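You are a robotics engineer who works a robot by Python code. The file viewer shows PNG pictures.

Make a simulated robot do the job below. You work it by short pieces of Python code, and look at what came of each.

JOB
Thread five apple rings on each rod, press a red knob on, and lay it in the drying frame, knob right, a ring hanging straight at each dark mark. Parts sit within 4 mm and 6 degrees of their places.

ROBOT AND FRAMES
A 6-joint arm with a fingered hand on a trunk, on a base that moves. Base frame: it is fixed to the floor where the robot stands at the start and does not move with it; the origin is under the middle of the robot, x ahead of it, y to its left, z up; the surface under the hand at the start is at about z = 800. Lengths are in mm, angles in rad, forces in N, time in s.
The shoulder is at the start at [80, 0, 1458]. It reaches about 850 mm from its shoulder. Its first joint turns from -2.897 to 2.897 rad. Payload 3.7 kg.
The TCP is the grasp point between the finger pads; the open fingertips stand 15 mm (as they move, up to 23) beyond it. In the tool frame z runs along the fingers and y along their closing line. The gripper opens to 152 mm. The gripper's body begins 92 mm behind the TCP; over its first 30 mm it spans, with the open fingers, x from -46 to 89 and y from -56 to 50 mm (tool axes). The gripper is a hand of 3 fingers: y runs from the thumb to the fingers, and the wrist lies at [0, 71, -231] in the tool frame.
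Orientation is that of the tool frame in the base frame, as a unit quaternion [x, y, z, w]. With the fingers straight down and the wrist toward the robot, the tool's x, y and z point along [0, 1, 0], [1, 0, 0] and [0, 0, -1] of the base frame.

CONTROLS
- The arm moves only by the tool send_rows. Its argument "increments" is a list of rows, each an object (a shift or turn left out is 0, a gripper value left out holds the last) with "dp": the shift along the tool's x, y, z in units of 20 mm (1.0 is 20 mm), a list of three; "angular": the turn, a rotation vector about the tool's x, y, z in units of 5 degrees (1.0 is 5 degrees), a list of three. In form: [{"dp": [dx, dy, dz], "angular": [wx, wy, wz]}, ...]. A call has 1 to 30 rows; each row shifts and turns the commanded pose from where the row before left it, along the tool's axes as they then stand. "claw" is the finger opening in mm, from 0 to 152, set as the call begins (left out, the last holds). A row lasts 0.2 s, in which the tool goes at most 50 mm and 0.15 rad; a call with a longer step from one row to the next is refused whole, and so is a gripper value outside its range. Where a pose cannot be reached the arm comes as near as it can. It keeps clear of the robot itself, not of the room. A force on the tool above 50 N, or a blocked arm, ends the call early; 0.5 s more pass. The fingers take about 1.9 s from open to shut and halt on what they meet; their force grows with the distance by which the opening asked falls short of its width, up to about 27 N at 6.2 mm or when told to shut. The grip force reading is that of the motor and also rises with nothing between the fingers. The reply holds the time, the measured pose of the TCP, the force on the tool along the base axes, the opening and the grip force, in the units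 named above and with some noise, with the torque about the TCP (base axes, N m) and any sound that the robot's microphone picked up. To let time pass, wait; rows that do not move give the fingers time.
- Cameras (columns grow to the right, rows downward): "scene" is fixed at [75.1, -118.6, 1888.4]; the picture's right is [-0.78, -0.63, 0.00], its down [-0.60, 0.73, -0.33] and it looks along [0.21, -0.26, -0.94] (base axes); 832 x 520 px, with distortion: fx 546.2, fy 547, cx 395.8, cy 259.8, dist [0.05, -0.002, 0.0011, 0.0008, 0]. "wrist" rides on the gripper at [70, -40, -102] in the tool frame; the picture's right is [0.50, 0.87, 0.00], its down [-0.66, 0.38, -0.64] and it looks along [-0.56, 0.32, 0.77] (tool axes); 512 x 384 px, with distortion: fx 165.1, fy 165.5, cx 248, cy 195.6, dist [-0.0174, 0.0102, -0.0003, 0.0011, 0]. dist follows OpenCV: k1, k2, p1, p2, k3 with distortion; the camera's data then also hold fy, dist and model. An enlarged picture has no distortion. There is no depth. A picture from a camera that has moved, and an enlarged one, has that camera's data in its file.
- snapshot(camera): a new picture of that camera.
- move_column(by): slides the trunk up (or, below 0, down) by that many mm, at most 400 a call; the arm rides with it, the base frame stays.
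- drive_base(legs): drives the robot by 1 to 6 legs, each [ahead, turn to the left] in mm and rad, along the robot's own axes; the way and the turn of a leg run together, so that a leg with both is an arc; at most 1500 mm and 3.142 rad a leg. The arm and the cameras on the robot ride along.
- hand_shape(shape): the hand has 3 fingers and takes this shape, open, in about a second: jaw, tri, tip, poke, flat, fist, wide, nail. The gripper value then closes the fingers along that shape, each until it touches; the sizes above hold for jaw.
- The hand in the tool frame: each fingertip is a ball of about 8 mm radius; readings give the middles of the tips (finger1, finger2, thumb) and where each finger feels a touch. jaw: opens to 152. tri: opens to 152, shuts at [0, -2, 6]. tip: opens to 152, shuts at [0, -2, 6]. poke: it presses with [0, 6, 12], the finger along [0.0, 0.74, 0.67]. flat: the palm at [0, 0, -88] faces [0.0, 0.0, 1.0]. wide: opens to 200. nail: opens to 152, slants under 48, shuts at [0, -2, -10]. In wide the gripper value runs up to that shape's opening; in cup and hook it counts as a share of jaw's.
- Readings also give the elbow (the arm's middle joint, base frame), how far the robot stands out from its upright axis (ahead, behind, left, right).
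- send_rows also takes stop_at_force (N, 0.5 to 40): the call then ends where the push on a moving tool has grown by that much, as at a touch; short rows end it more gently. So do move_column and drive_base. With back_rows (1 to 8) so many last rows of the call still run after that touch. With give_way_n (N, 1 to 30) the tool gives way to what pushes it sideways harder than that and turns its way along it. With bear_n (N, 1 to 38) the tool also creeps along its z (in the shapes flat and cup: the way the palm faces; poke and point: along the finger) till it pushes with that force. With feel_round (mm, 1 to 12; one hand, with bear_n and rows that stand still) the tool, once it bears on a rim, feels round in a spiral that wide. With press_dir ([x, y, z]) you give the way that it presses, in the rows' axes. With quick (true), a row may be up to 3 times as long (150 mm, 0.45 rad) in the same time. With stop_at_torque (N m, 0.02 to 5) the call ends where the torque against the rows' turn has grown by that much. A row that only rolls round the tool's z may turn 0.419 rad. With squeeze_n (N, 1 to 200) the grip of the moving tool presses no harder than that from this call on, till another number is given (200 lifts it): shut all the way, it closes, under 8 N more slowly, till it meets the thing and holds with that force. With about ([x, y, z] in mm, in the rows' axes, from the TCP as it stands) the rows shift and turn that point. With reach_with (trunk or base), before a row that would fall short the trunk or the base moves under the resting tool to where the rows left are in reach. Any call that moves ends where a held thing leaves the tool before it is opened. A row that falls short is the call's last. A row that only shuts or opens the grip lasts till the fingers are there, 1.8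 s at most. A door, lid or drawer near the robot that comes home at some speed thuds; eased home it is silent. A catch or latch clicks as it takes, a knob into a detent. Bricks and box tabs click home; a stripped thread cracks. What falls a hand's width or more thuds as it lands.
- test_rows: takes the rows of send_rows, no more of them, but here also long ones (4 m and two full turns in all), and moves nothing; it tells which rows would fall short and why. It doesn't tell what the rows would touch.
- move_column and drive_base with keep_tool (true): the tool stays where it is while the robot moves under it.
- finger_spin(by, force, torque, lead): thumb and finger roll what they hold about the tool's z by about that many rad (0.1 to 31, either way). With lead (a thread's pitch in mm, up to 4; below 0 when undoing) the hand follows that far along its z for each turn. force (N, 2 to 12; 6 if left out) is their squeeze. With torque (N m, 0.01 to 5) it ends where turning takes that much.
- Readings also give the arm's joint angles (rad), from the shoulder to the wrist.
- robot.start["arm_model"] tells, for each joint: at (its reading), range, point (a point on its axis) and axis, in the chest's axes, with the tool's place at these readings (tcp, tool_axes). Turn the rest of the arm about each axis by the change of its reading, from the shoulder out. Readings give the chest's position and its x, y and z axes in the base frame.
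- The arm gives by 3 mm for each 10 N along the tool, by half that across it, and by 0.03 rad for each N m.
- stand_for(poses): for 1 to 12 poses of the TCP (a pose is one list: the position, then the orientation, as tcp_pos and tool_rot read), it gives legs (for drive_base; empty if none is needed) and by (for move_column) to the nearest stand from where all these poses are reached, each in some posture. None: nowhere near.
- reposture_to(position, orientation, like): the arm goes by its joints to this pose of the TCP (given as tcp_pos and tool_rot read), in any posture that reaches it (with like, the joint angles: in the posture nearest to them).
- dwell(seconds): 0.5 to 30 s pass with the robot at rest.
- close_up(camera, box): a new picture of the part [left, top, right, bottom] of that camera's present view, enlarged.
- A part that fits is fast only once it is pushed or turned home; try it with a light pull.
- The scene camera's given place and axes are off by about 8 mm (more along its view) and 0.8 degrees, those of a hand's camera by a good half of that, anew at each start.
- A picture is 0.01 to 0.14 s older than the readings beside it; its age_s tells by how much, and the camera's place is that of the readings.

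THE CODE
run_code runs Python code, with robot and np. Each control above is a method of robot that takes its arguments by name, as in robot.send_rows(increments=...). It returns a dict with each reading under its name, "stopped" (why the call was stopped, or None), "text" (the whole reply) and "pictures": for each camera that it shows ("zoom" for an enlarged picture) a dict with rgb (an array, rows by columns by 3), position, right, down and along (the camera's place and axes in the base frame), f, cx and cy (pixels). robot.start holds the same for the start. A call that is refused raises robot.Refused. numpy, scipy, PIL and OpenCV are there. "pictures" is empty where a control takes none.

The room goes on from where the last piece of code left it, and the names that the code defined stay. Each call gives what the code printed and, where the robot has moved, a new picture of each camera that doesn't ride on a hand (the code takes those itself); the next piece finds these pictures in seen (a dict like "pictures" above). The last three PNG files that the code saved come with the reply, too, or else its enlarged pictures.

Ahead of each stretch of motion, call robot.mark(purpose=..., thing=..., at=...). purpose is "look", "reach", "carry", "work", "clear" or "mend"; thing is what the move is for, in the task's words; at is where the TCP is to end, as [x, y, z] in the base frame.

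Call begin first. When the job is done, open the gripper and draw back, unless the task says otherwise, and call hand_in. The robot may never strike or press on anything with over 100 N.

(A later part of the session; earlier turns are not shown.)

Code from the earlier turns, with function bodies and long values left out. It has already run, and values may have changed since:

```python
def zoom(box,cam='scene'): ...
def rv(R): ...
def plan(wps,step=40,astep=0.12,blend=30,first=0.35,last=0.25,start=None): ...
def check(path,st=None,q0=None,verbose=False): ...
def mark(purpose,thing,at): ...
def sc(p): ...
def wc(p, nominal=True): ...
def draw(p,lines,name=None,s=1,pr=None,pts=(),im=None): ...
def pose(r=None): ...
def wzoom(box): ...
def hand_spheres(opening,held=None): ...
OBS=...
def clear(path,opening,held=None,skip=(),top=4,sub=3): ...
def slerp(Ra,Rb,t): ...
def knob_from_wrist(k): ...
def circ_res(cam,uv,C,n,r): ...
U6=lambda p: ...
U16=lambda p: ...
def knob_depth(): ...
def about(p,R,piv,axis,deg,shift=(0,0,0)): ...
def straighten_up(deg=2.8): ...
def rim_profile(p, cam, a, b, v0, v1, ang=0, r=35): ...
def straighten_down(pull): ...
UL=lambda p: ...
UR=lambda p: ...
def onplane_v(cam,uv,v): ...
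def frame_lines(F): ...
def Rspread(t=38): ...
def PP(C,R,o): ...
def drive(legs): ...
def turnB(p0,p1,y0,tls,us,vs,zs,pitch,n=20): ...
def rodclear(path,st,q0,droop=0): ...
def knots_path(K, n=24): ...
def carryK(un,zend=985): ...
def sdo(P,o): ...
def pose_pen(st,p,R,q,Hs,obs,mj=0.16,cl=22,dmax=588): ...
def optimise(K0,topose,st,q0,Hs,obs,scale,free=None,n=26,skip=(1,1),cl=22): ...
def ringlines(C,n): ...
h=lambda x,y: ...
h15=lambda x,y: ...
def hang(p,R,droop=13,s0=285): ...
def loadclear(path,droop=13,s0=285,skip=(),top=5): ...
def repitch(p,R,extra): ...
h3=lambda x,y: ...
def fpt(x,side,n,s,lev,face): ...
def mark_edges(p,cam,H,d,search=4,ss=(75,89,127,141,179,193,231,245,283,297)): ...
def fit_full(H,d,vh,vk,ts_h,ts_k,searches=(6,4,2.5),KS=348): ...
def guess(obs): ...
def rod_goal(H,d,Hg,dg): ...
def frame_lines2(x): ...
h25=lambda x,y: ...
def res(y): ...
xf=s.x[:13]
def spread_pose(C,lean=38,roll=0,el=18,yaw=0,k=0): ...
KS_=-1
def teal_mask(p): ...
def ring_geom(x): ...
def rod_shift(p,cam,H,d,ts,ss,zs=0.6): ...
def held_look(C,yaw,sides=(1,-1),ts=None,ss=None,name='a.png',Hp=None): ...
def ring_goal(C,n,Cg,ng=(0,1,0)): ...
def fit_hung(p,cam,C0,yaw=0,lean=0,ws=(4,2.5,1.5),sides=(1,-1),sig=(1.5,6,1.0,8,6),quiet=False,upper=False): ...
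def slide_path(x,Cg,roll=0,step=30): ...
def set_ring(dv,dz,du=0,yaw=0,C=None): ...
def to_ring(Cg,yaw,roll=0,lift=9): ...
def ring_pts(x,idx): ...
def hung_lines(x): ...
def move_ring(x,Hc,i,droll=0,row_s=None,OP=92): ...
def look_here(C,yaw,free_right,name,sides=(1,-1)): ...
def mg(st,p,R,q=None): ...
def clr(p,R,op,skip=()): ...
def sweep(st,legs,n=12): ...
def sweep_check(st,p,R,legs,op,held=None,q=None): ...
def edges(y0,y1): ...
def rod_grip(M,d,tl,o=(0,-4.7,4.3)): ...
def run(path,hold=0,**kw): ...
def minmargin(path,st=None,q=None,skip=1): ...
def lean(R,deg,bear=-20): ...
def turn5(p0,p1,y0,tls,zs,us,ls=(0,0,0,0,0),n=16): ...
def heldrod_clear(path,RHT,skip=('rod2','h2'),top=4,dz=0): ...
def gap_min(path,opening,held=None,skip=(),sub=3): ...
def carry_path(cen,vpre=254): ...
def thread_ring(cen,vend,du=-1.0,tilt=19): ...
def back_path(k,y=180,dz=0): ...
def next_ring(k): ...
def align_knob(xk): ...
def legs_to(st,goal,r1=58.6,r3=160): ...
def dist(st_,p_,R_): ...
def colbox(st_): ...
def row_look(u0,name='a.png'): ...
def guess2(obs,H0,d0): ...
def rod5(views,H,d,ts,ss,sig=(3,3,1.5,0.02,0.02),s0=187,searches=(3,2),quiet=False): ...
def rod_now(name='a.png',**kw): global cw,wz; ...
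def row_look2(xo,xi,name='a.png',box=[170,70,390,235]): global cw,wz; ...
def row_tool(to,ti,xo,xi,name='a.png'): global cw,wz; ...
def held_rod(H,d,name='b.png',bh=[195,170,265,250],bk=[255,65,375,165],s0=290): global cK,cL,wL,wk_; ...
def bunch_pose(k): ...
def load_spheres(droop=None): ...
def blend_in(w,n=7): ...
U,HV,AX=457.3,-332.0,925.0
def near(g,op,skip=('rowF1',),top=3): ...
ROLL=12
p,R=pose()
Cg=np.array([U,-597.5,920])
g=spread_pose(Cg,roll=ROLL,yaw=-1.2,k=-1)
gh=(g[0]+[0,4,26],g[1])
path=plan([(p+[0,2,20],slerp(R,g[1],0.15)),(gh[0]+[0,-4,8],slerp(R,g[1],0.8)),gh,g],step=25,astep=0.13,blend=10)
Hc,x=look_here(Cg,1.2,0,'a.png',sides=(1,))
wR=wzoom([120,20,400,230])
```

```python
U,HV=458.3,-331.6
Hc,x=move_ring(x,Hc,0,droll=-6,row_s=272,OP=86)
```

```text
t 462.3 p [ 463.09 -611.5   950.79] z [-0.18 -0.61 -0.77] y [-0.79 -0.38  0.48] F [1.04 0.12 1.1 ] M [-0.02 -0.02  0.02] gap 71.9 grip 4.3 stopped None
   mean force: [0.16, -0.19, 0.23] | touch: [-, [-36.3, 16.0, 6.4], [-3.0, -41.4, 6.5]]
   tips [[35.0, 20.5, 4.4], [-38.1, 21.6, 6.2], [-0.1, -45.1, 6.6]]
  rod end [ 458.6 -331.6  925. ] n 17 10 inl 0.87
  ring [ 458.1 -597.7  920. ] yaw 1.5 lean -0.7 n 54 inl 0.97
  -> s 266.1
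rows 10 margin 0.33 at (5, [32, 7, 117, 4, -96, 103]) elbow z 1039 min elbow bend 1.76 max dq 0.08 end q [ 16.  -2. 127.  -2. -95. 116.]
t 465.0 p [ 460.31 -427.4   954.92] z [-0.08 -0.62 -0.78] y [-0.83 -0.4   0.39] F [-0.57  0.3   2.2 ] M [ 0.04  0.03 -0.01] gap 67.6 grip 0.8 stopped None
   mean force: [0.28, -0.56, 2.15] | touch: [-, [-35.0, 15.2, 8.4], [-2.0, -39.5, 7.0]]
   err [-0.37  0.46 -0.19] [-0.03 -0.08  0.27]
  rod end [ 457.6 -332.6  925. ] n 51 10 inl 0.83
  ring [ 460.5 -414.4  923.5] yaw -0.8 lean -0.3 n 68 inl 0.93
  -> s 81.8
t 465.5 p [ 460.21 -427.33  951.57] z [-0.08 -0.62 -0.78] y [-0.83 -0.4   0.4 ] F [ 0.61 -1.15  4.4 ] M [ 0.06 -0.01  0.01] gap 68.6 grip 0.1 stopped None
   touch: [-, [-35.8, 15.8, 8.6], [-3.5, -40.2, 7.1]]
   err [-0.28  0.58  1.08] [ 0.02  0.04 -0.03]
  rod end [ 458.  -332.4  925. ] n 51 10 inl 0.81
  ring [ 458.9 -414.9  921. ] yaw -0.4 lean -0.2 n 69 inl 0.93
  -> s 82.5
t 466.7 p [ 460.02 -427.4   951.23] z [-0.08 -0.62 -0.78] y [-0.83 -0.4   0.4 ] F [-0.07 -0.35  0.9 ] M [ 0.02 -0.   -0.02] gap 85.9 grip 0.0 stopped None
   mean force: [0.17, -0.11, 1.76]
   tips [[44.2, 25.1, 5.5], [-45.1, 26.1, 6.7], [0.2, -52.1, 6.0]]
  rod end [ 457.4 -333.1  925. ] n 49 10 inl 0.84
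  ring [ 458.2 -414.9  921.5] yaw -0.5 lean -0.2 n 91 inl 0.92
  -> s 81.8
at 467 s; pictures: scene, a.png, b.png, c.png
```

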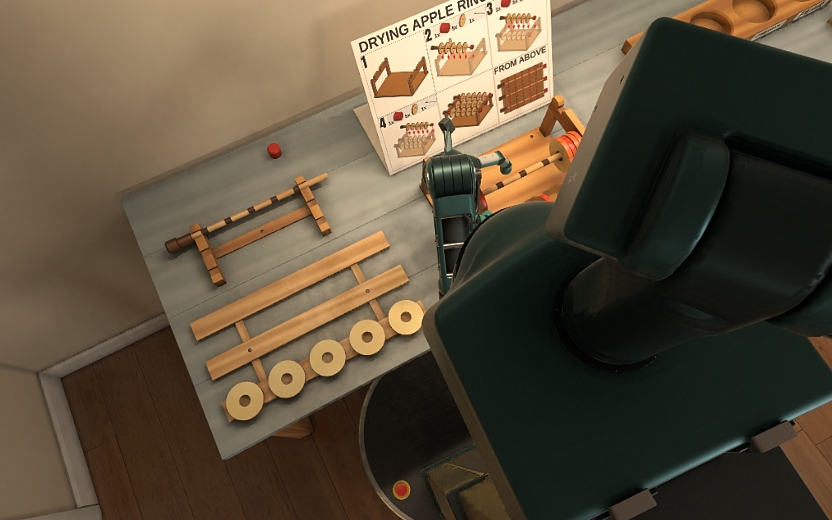

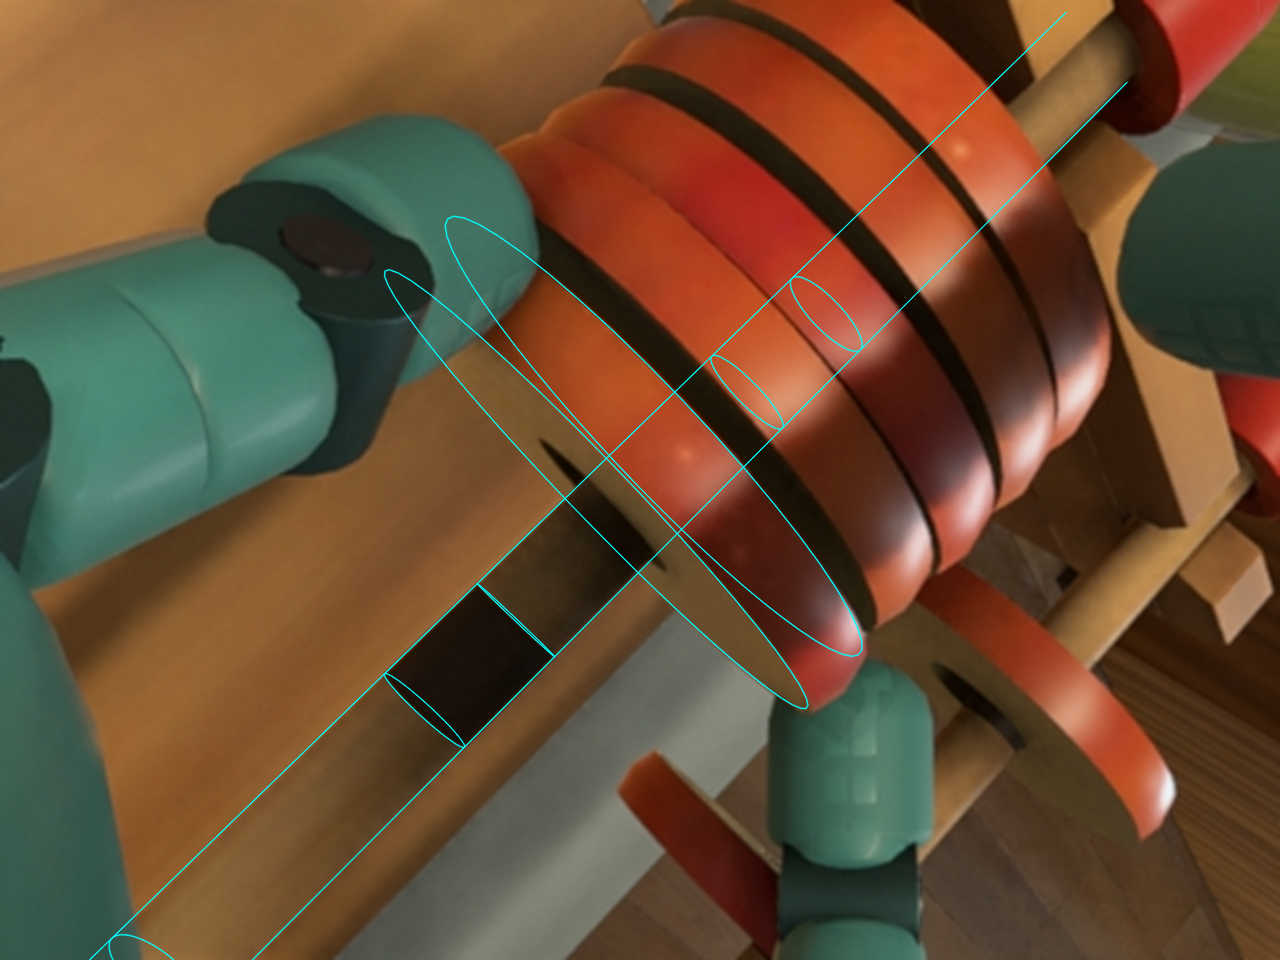

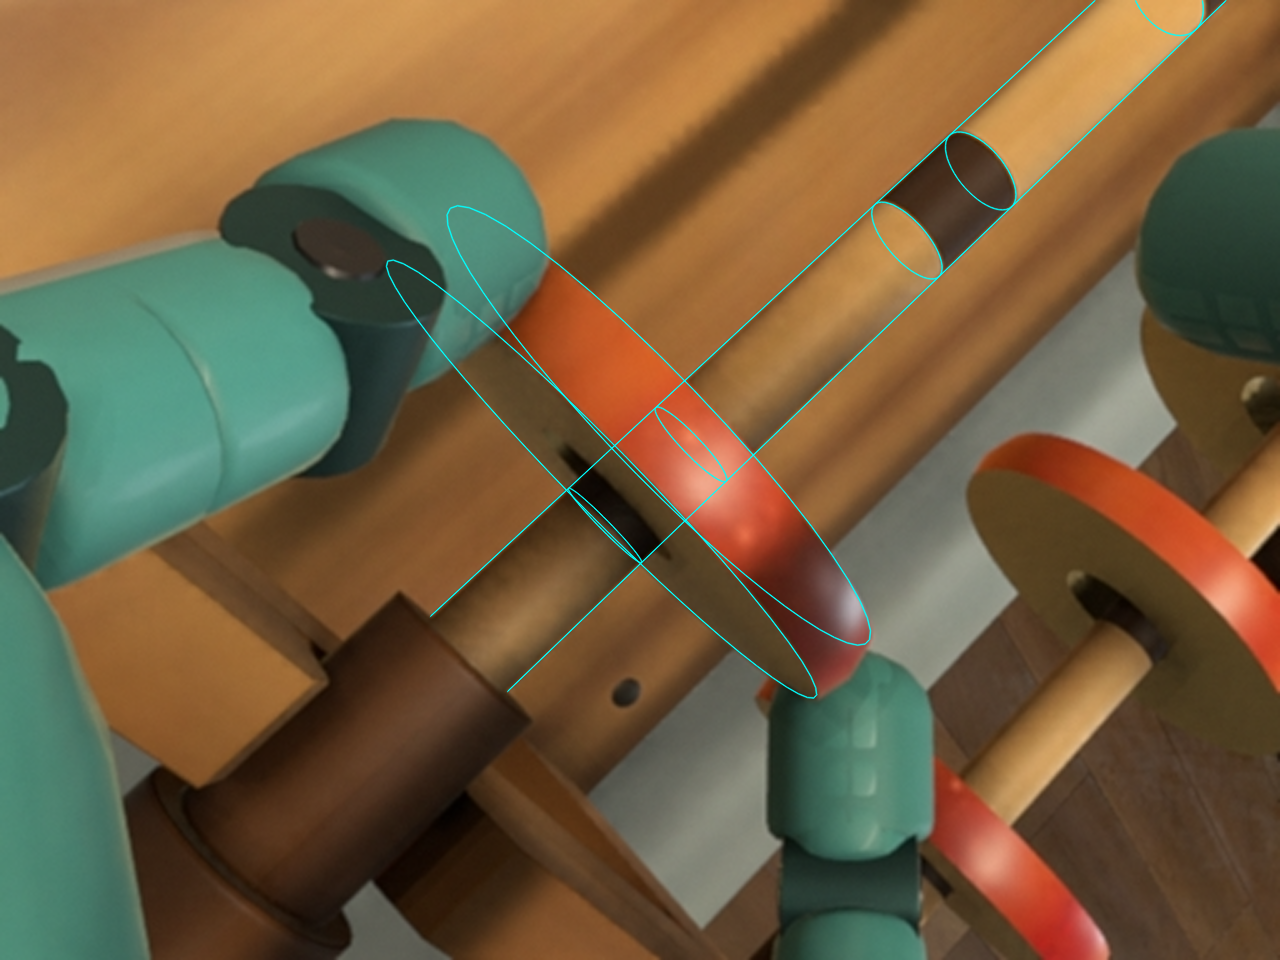

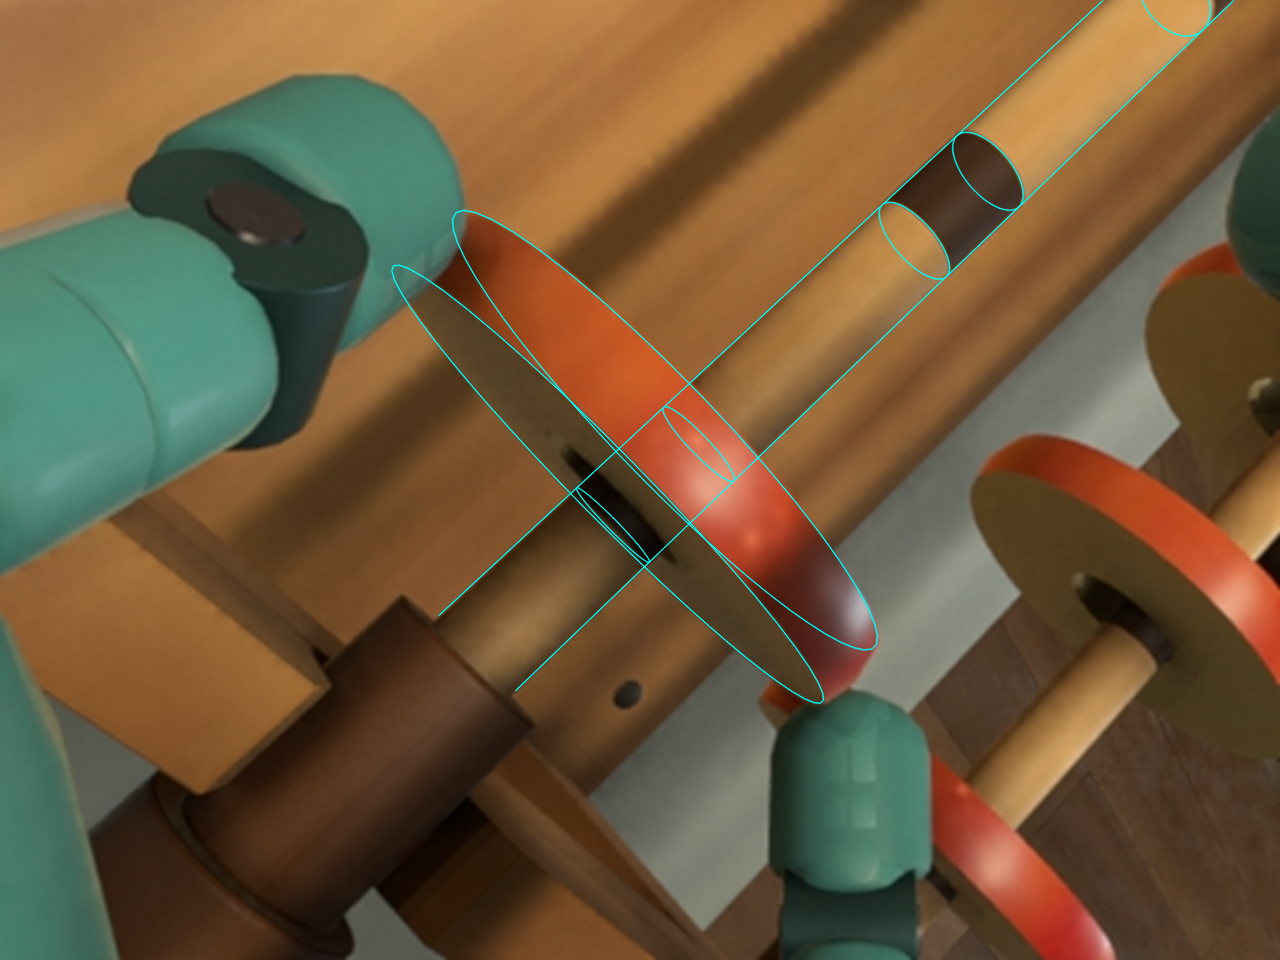

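```python
def row_scene(v0):
    z=zoom([500,100,620,190]); cz=sc(z); xs_=fit_hung(z,cz,[456.9,v0,920],sig=(2,6,1,8,6),ws=(4,2,1.5),sides=(1,)); draw(z,hung_lines(xs_),'c.png',1.3); return xs_
xs1=row_scene(-610.5)
OBS['r1_0']=('c',[457.3,-410,920],[457.3,-419,920],35); OBS['rowF1']=('c',[457.3,-605,920],[457.3,-649,920],35)
Cg=np.array([U,xs1[1]+1.5,920]); p,R=pose(); g=spread_pose(Cg,yaw=-xs1[3],roll=ROLL,k=KS_); dv=g[0][1]-p[1]
path=plan([(p+[0,dv*0.12,9],R),(g[0]+[0,-dv*0.12,9],g[1]),g],step=36,blend=8,first=0.25,last=0.2); clear(path,86,top=6)
```

```text
ring [ 458.1 -611.2  920. ] yaw 1.7 lean -0.6 n 70 inl 0.97
  clear [('rowF1', (-0.0, 8, 6)), ('r1_0', (0.3, 0, 12)), ('r0_0', (1.4, 1, 7)), ('railL', (2.6, 0, 14)), ('r0_1', (6.5, 3, 7)), ('r0_2', (9.0, 5, 7))]
at 467 s; pictures: c.png
```

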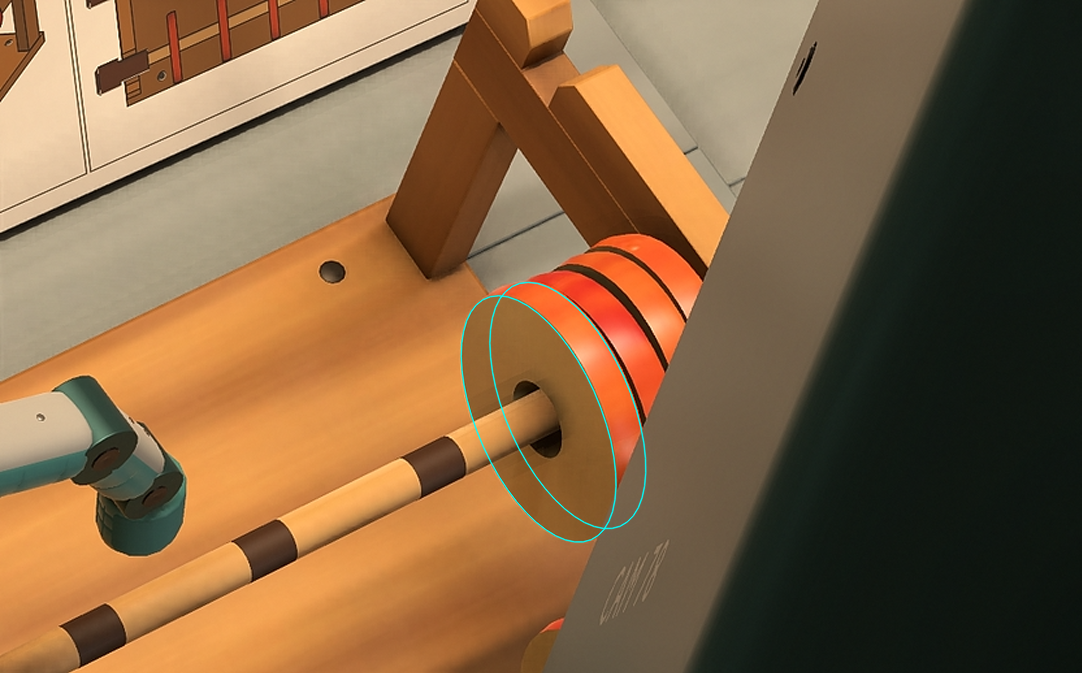

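```python
def to_ring2(Cg,yaw,roll,lift=11,op=86):
    p,R=pose(); g=spread_pose(Cg,yaw=-yaw,roll=roll,k=KS_); dv=g[0][1]-p[1]
    wp=[(p+[(g[0][0]-p[0])*0.7,dv*0.10,lift],slerp(R,g[1],0.7)),(g[0]+[0,-dv*0.12,lift*0.8],g[1]),g]
    path=plan(wp,step=36,blend=8,first=0.25,last=0.2); check(path); clear(path,op,top=5)
    mark('reach','next apple ring in the row',g[0]); return run(path,hold=1)
r=to_ring2(Cg+[0,0.5,0],xs1[3],ROLL)
Hc,x=look_here(Cg,xs1[3],0,'a.png',sides=(1,))
def pinch_off(x):
    p,R=pose(); g=spread_pose(x[:3],yaw=-x[3],roll=ROLL,k=KS_); print('  off',(g[0]-p).round(1)); return g[0]-p
pinch_off(x)
```

```text
rows 9 margin 0.26 at (2, [19, 4, 124, -3, -100, 114]) elbow z 1039 min elbow bend 1.72 max dq 0.09 end q [ 43.  19.  99.   6. -93.  94.]
  clear [('rowF1', (-0.0, 8, 6)), ('r1_0', (0.3, 0, 12)), ('railL', (2.6, 0, 14)), ('r0_0', (2.9, 0, 6)), ('r0_3', (9.1, 7, 7))]
t 469.0 p [ 463.79 -623.34  950.58] z [-0.19 -0.61 -0.77] y [-0.8  -0.36  0.48] F [-0.74  0.45 -0.9 ] M [-0.02 -0.01  0.  ] gap 85.9 grip 0.0 stopped None
   err [-1.67  0.31  0.02] [-0.2  -0.05 -0.41]
  rod end [ 458.8 -331.7  925. ] n 23 10 inl 0.89
  ring [ 459.8 -610.1  919.9] yaw 1.6 lean -0.1 n 58 inl 0.98
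  -> s 278.4
  off [ 2.1 -1.  -0.1]
at 469 s; pictures: scene, a.png
```

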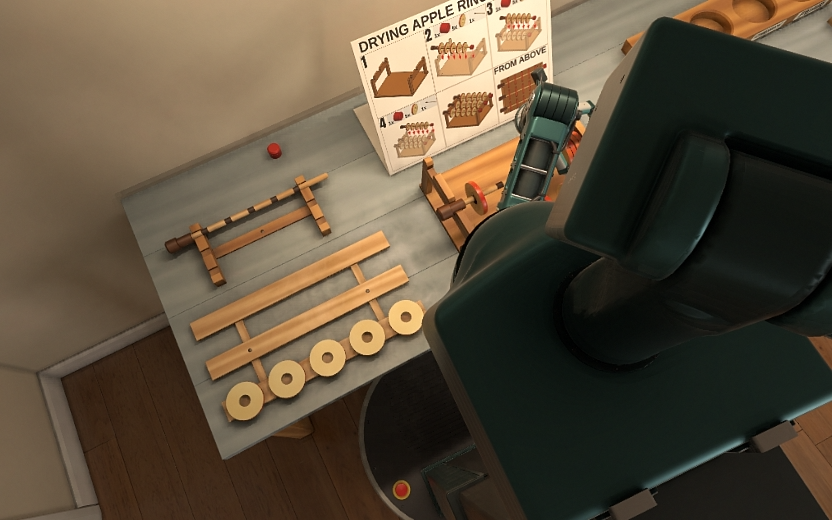

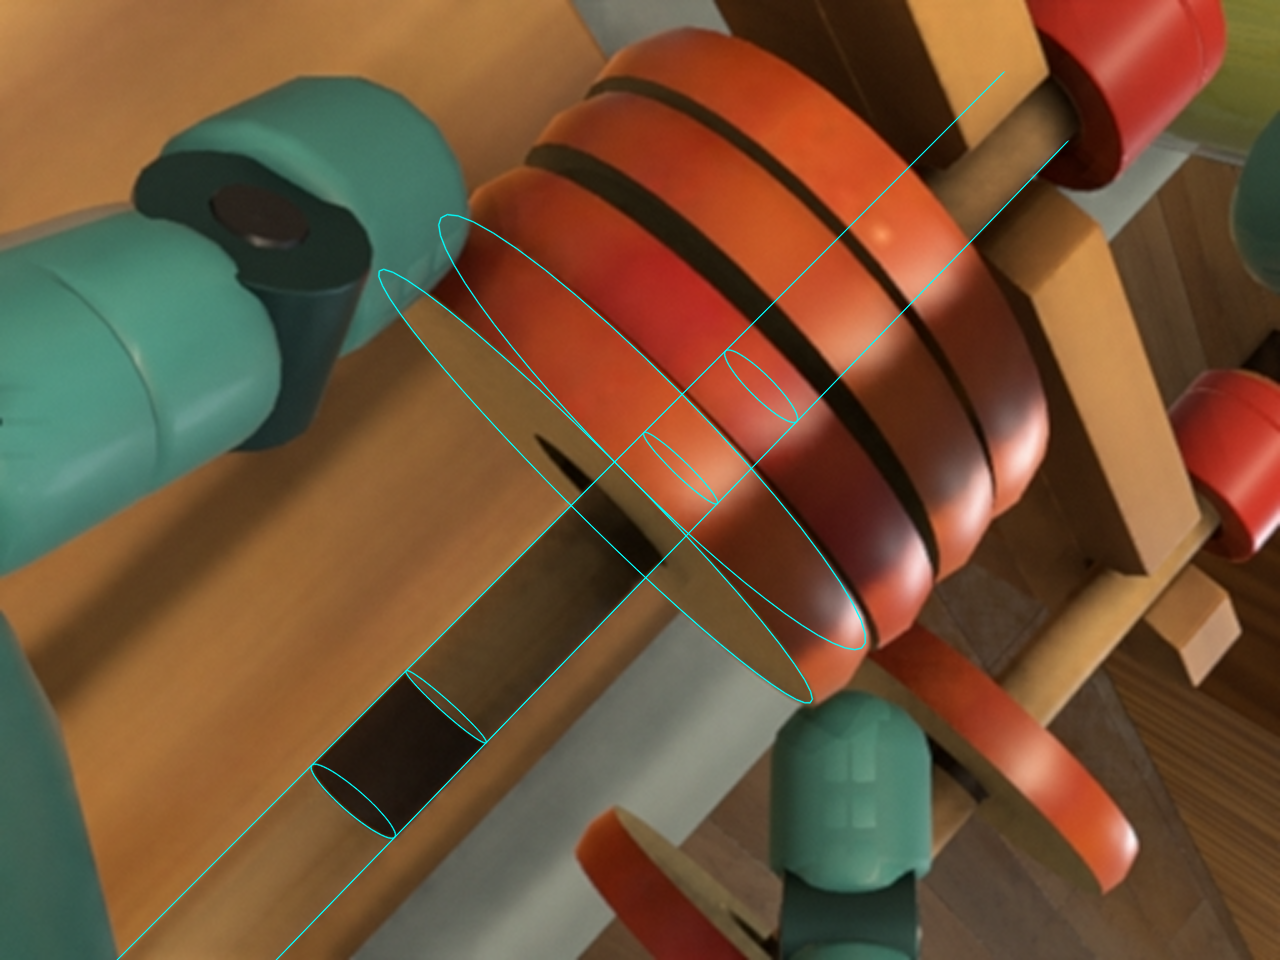

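```python
print(near(spread_pose([U,-466.5,920],roll=12,k=-1),86,top=4))
Hc,x=move_ring(x,Hc,1,droll=0,row_s=283,OP=86)
```

```text
[(8, 'r0_1', 6), (20, 'r0_0', 8), (24, 'r1_0', 8), (27, 'rodF1', 6)]
t 470.1 p [ 463.58 -623.26  950.71] z [-0.18 -0.61 -0.77] y [-0.8  -0.36  0.48] F [ 0.25 -0.33 -0.1 ] M [0.01 0.   0.  ] gap 70.4 grip 3.9 stopped None
   mean force: [0.12, -0.12, 0.26] | touch: [-, [-38.3, 18.0, 7.1], [-4.2, -38.4, 6.6]]
   tips [[34.4, 20.4, 4.9], [-39.3, 22.7, 6.3], [0.1, -44.2, 5.3]]
  rod end [ 458.2 -331.8  925. ] n 23 10 inl 0.89
  ring [ 458.  -611.3  920.1] yaw 1.7 lean -1.0 n 46 inl 0.92
  -> s 279.5
rows 8 margin 0.29 at (8, [24, 5, 119, -2, -99, 109]) elbow z 1045 min elbow bend 1.73 max dq 0.07 end q [ 24.   5. 119.  -2. -99. 109.]
t 472.4 p [ 463.97 -478.13  954.66] z [-0.17 -0.62 -0.77] y [-0.78 -0.39  0.48] F [0.75 0.54 0.1 ] M [ 0.02 -0.   -0.01] gap 70.1 grip 0.1 stopped None
   mean force: [0.06, 0.28, -0.27] | touch: [-, [-37.5, 17.5, 8.1], [-4.6, -39.2, 7.8]]
   err [-0.11 -0.74  0.42] [0.13 0.3  0.13]
  rod end [ 458.2 -331.   925. ] n 57 10 inl 0.86
  ring [ 457.8 -465.3  923.8] yaw 0.7 lean 0.6 n 70 inl 0.85
  -> s 134.3
t 473.3 p [ 463.68 -478.16  951.1 ] z [-0.17 -0.62 -0.77] y [-0.79 -0.39  0.48] F [1.46 0.41 1.8 ] M [ 0.02 -0.03  0.  ] gap 70.4 grip 4.1 stopped None
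   touch: [-, [-37.2, 17.3, 7.3], [-3.9, -38.0, 6.7]]
   err [-0.84 -0.61  1.26] [-0.01 -0.12 -0.09]
  rod end [ 458.5 -330.9  925. ] n 57 10 inl 0.93
  ring [ 457.5 -466.   920.5] yaw 0.0 lean -0.5 n 70 inl 0.92
  -> s 135.1
t 474.5 p [ 463.53 -478.34  950.95] z [-0.17 -0.62 -0.77] y [-0.79 -0.39  0.48] F [-0.83  0.41 -0.1 ] M [0.   0.   0.01] gap 86.0 grip 0.0 stopped None
   mean force: [0.81, -0.34, 1.39]
   tips [[43.9, 25.0, 5.9], [-45.2, 26.2, 6.9], [0.3, -51.7, 6.1]]
  rod end [ 457.8 -331.9  925. ] n 57 15 inl 0.92
  ring [ 458.  -466.   920.6] yaw -0.7 lean -0.2 n 93 inl 0.92
  -> s 134.1
at 475 s; pictures: scene, a.png, b.png, c.png
```

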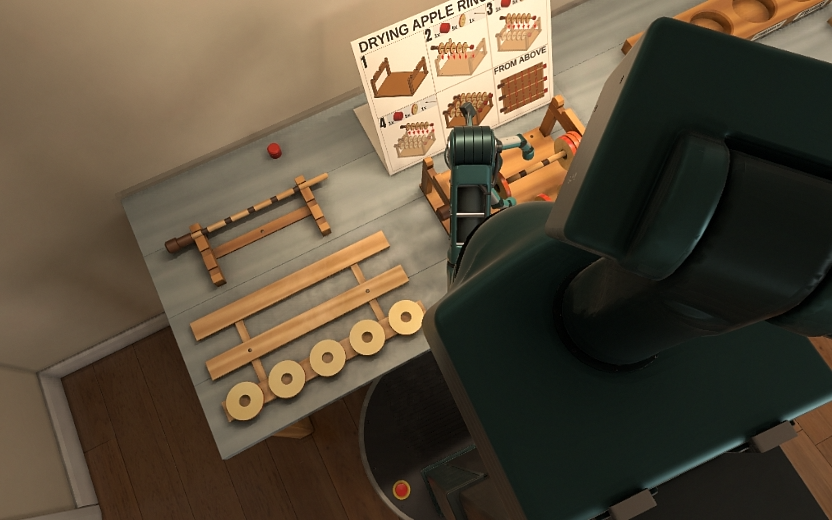

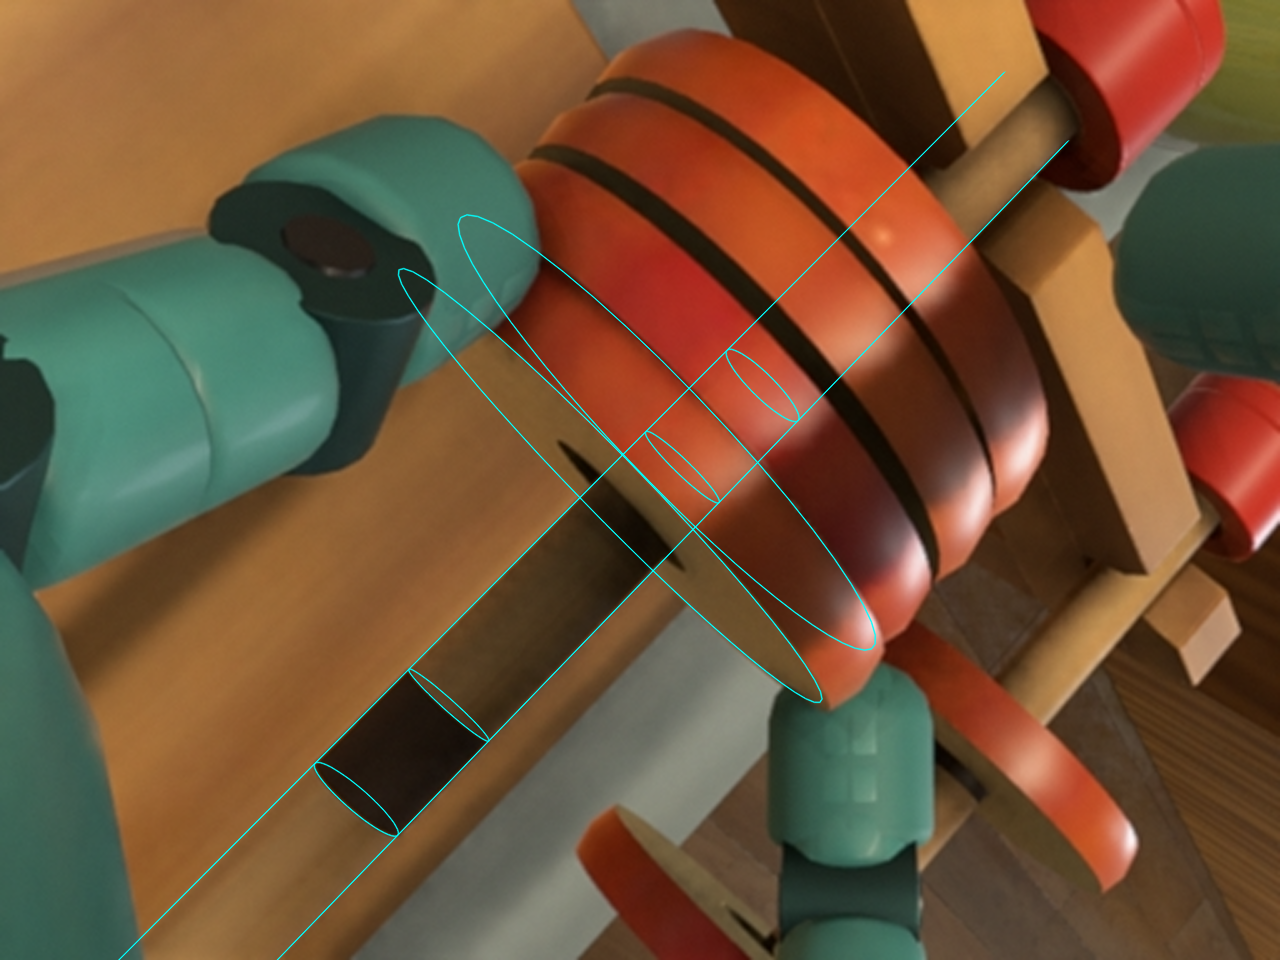

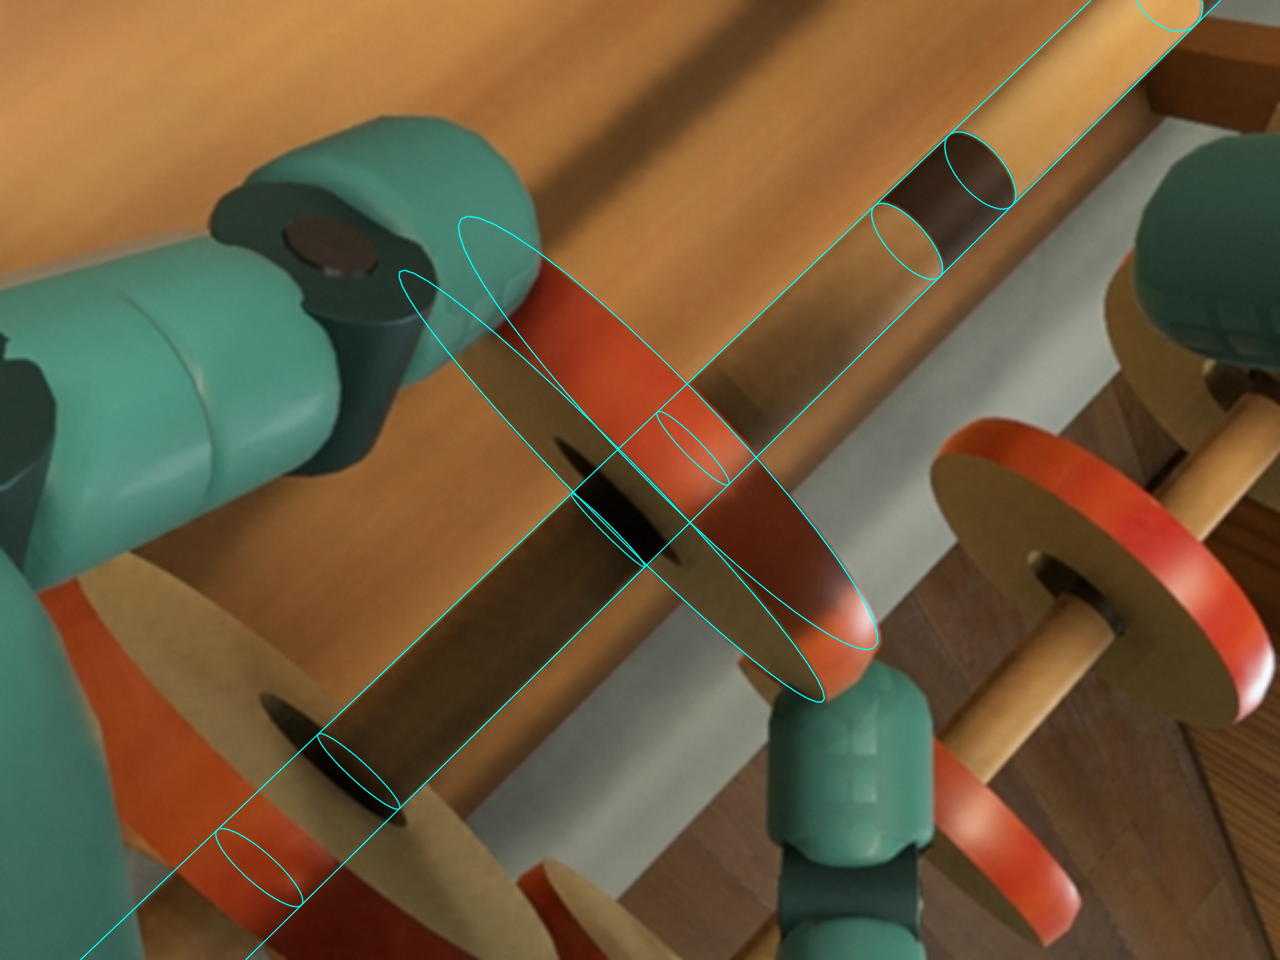

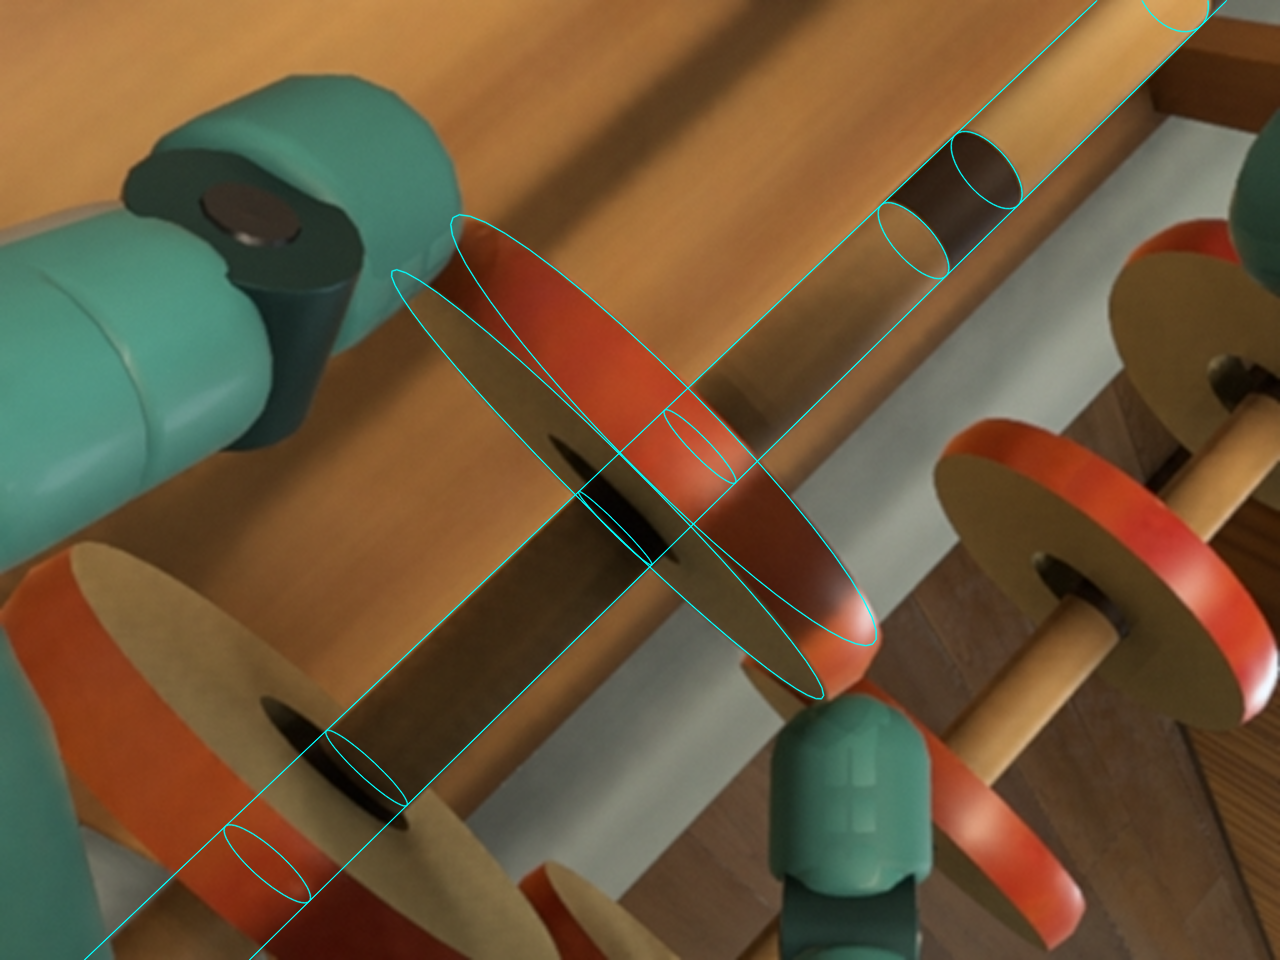

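```python
OBS['r1_1']=('c',[457.3,-461.5,920],[457.3,-470.5,920],35); OBS['rowF1']=('c',[457.3,-616,920],[457.3,-649,920],35)
xs1=row_scene(-621.5); Cg=np.array([xs1[0]+1.4,xs1[1]+1.2,920])
r=to_ring2(Cg,xs1[3],ROLL)
Hc,x=look_here(Cg,xs1[3],0,'a.png',sides=(1,)); off=pinch_off(x)
if np.abs(off).max()<2.6 and abs(x[3])<5:
    Hc,x=move_ring(x,Hc,2,droll=0,row_s=295,OP=86)
```

```text
ring [ 456.8 -621.4  920. ] yaw 2.2 lean -0.3 n 61 inl 0.95
rows 8 margin 0.26 at (2, [27, 8, 118, 0, -100, 108]) elbow z 1045 min elbow bend 1.68 max dq 0.08 end q [ 44.  21.  96.   7. -92.  94.]
  clear [('rowF1', (0.1, 7, 6)), ('r1_1', (0.8, 0, 12)), ('r0_1', (7.1, 0, 6)), ('r0_4', (8.0, 7, 6)), ('r0_3', (11.5, 5, 7))]
t 476.6 p [ 464.02 -634.52  950.07] z [-0.19 -0.61 -0.77] y [-0.8  -0.37  0.48] F [ 0.26 -0.1  -0.6 ] M [-0.03  0.02 -0.03] gap 86.7 grip 0.1 stopped None
   err [-0.29 -0.04 -1.45] [0.   0.13 0.13]
  rod end [ 457.1 -330.5  925. ] n 26 10 inl 0.9
  ring [ 457.4 -619.5  920.4] yaw 2.0 lean -0.0 n 67 inl 0.99
  -> s 289.0
  off [-0.6  0.8  0.9]
t 477.7 p [ 464.03 -634.51  949.71] z [-0.19 -0.61 -0.77] y [-0.8  -0.37  0.48] F [0.92 0.4  0.1 ] M [0.02 0.04 0.01] gap 72.9 grip 4.2 stopped None
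   mean force: [0.03, -0.09, 0.11] | touch: [-, [-38.5, 16.5, 8.2], [-4.1, -40.0, 6.9]]
   tips [[33.7, 20.2, 5.3], [-40.4, 23.0, 6.1], [0.4, -44.5, 6.0]]
  rod end [ 457.1 -331.1  925. ] n 29 10 inl 0.86
  ring [ 457.4 -620.5  920.4] yaw 2.0 lean -0.0 n 53 inl 0.97
  -> s 289.4
rows 7 margin 0.31 at (7, [32, 10, 114, 2, -97, 102]) elbow z 1051 min elbow bend 1.68 max dq 0.07 end q [ 32.  10. 114.   2. -97. 102.]
t 479.6 p [ 464.25 -530.64  953.16] z [-0.17 -0.61 -0.77] y [-0.78 -0.39  0.48] F [-0.31 -0.79 -0.3 ] M [ 0.01 -0.01 -0.03] gap 72.0 grip 4.1 stopped None
   mean force: [0.1, 0.19, 0.04] | touch: [-, [-38.4, 16.8, 7.8], [-4.3, -40.2, 7.4]]
   err [-0.36  1.52 -0.98] [ 0.04  0.02 -0.3 ]
  rod end [ 457.2 -333.4  925. ] n 56 15 inl 0.86
  ring [ 457.6 -517.1  923.4] yaw 0.3 lean -0.1 n 74 inl 0.96
  -> s 183.8
t 480.4 p [ 464.02 -531.86  949.75] z [-0.17 -0.61 -0.77] y [-0.78 -0.39  0.48] F [ 0.25 -0.33  0.3 ] M [ 0.01  0.   -0.01] gap 72.0 grip 3.9 stopped None
   touch: [-, [-38.3, 17.3, 8.3], [-4.2, -40.4, 7.3]]
   err [-0.64  0.3   0.15] [ 0.03 -0.03 -0.03]
  rod end [ 458.3 -332.2  925. ] n 55 12 inl 0.91
  ring [ 457.7 -518.4  920.1] yaw 0.2 lean -0.1 n 74 inl 0.91
  -> s 186.2
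t 481.7 p [ 463.92 -531.82  949.72] z [-0.17 -0.61 -0.77] y [-0.78 -0.39  0.48] F [ 0.09  0.04 -0.4 ] M [-0.04  0.   -0.02] gap 85.2 grip 0.1 stopped None
   mean force: [-0.18, 0.15, 0.22]
   tips [[44.0, 25.5, 5.4], [-44.5, 25.9, 6.5], [-0.2, -50.7, 6.2]]
  rod end [ 458.5 -331.7  925.6] n 55 16 inl 0.93
  ring [ 457.7 -518.1  920. ] yaw 0.5 lean -0.1 n 89 inl 0.88
  -> s 186.3
at 482 s; pictures: scene, a.png, b.png, c.png
```

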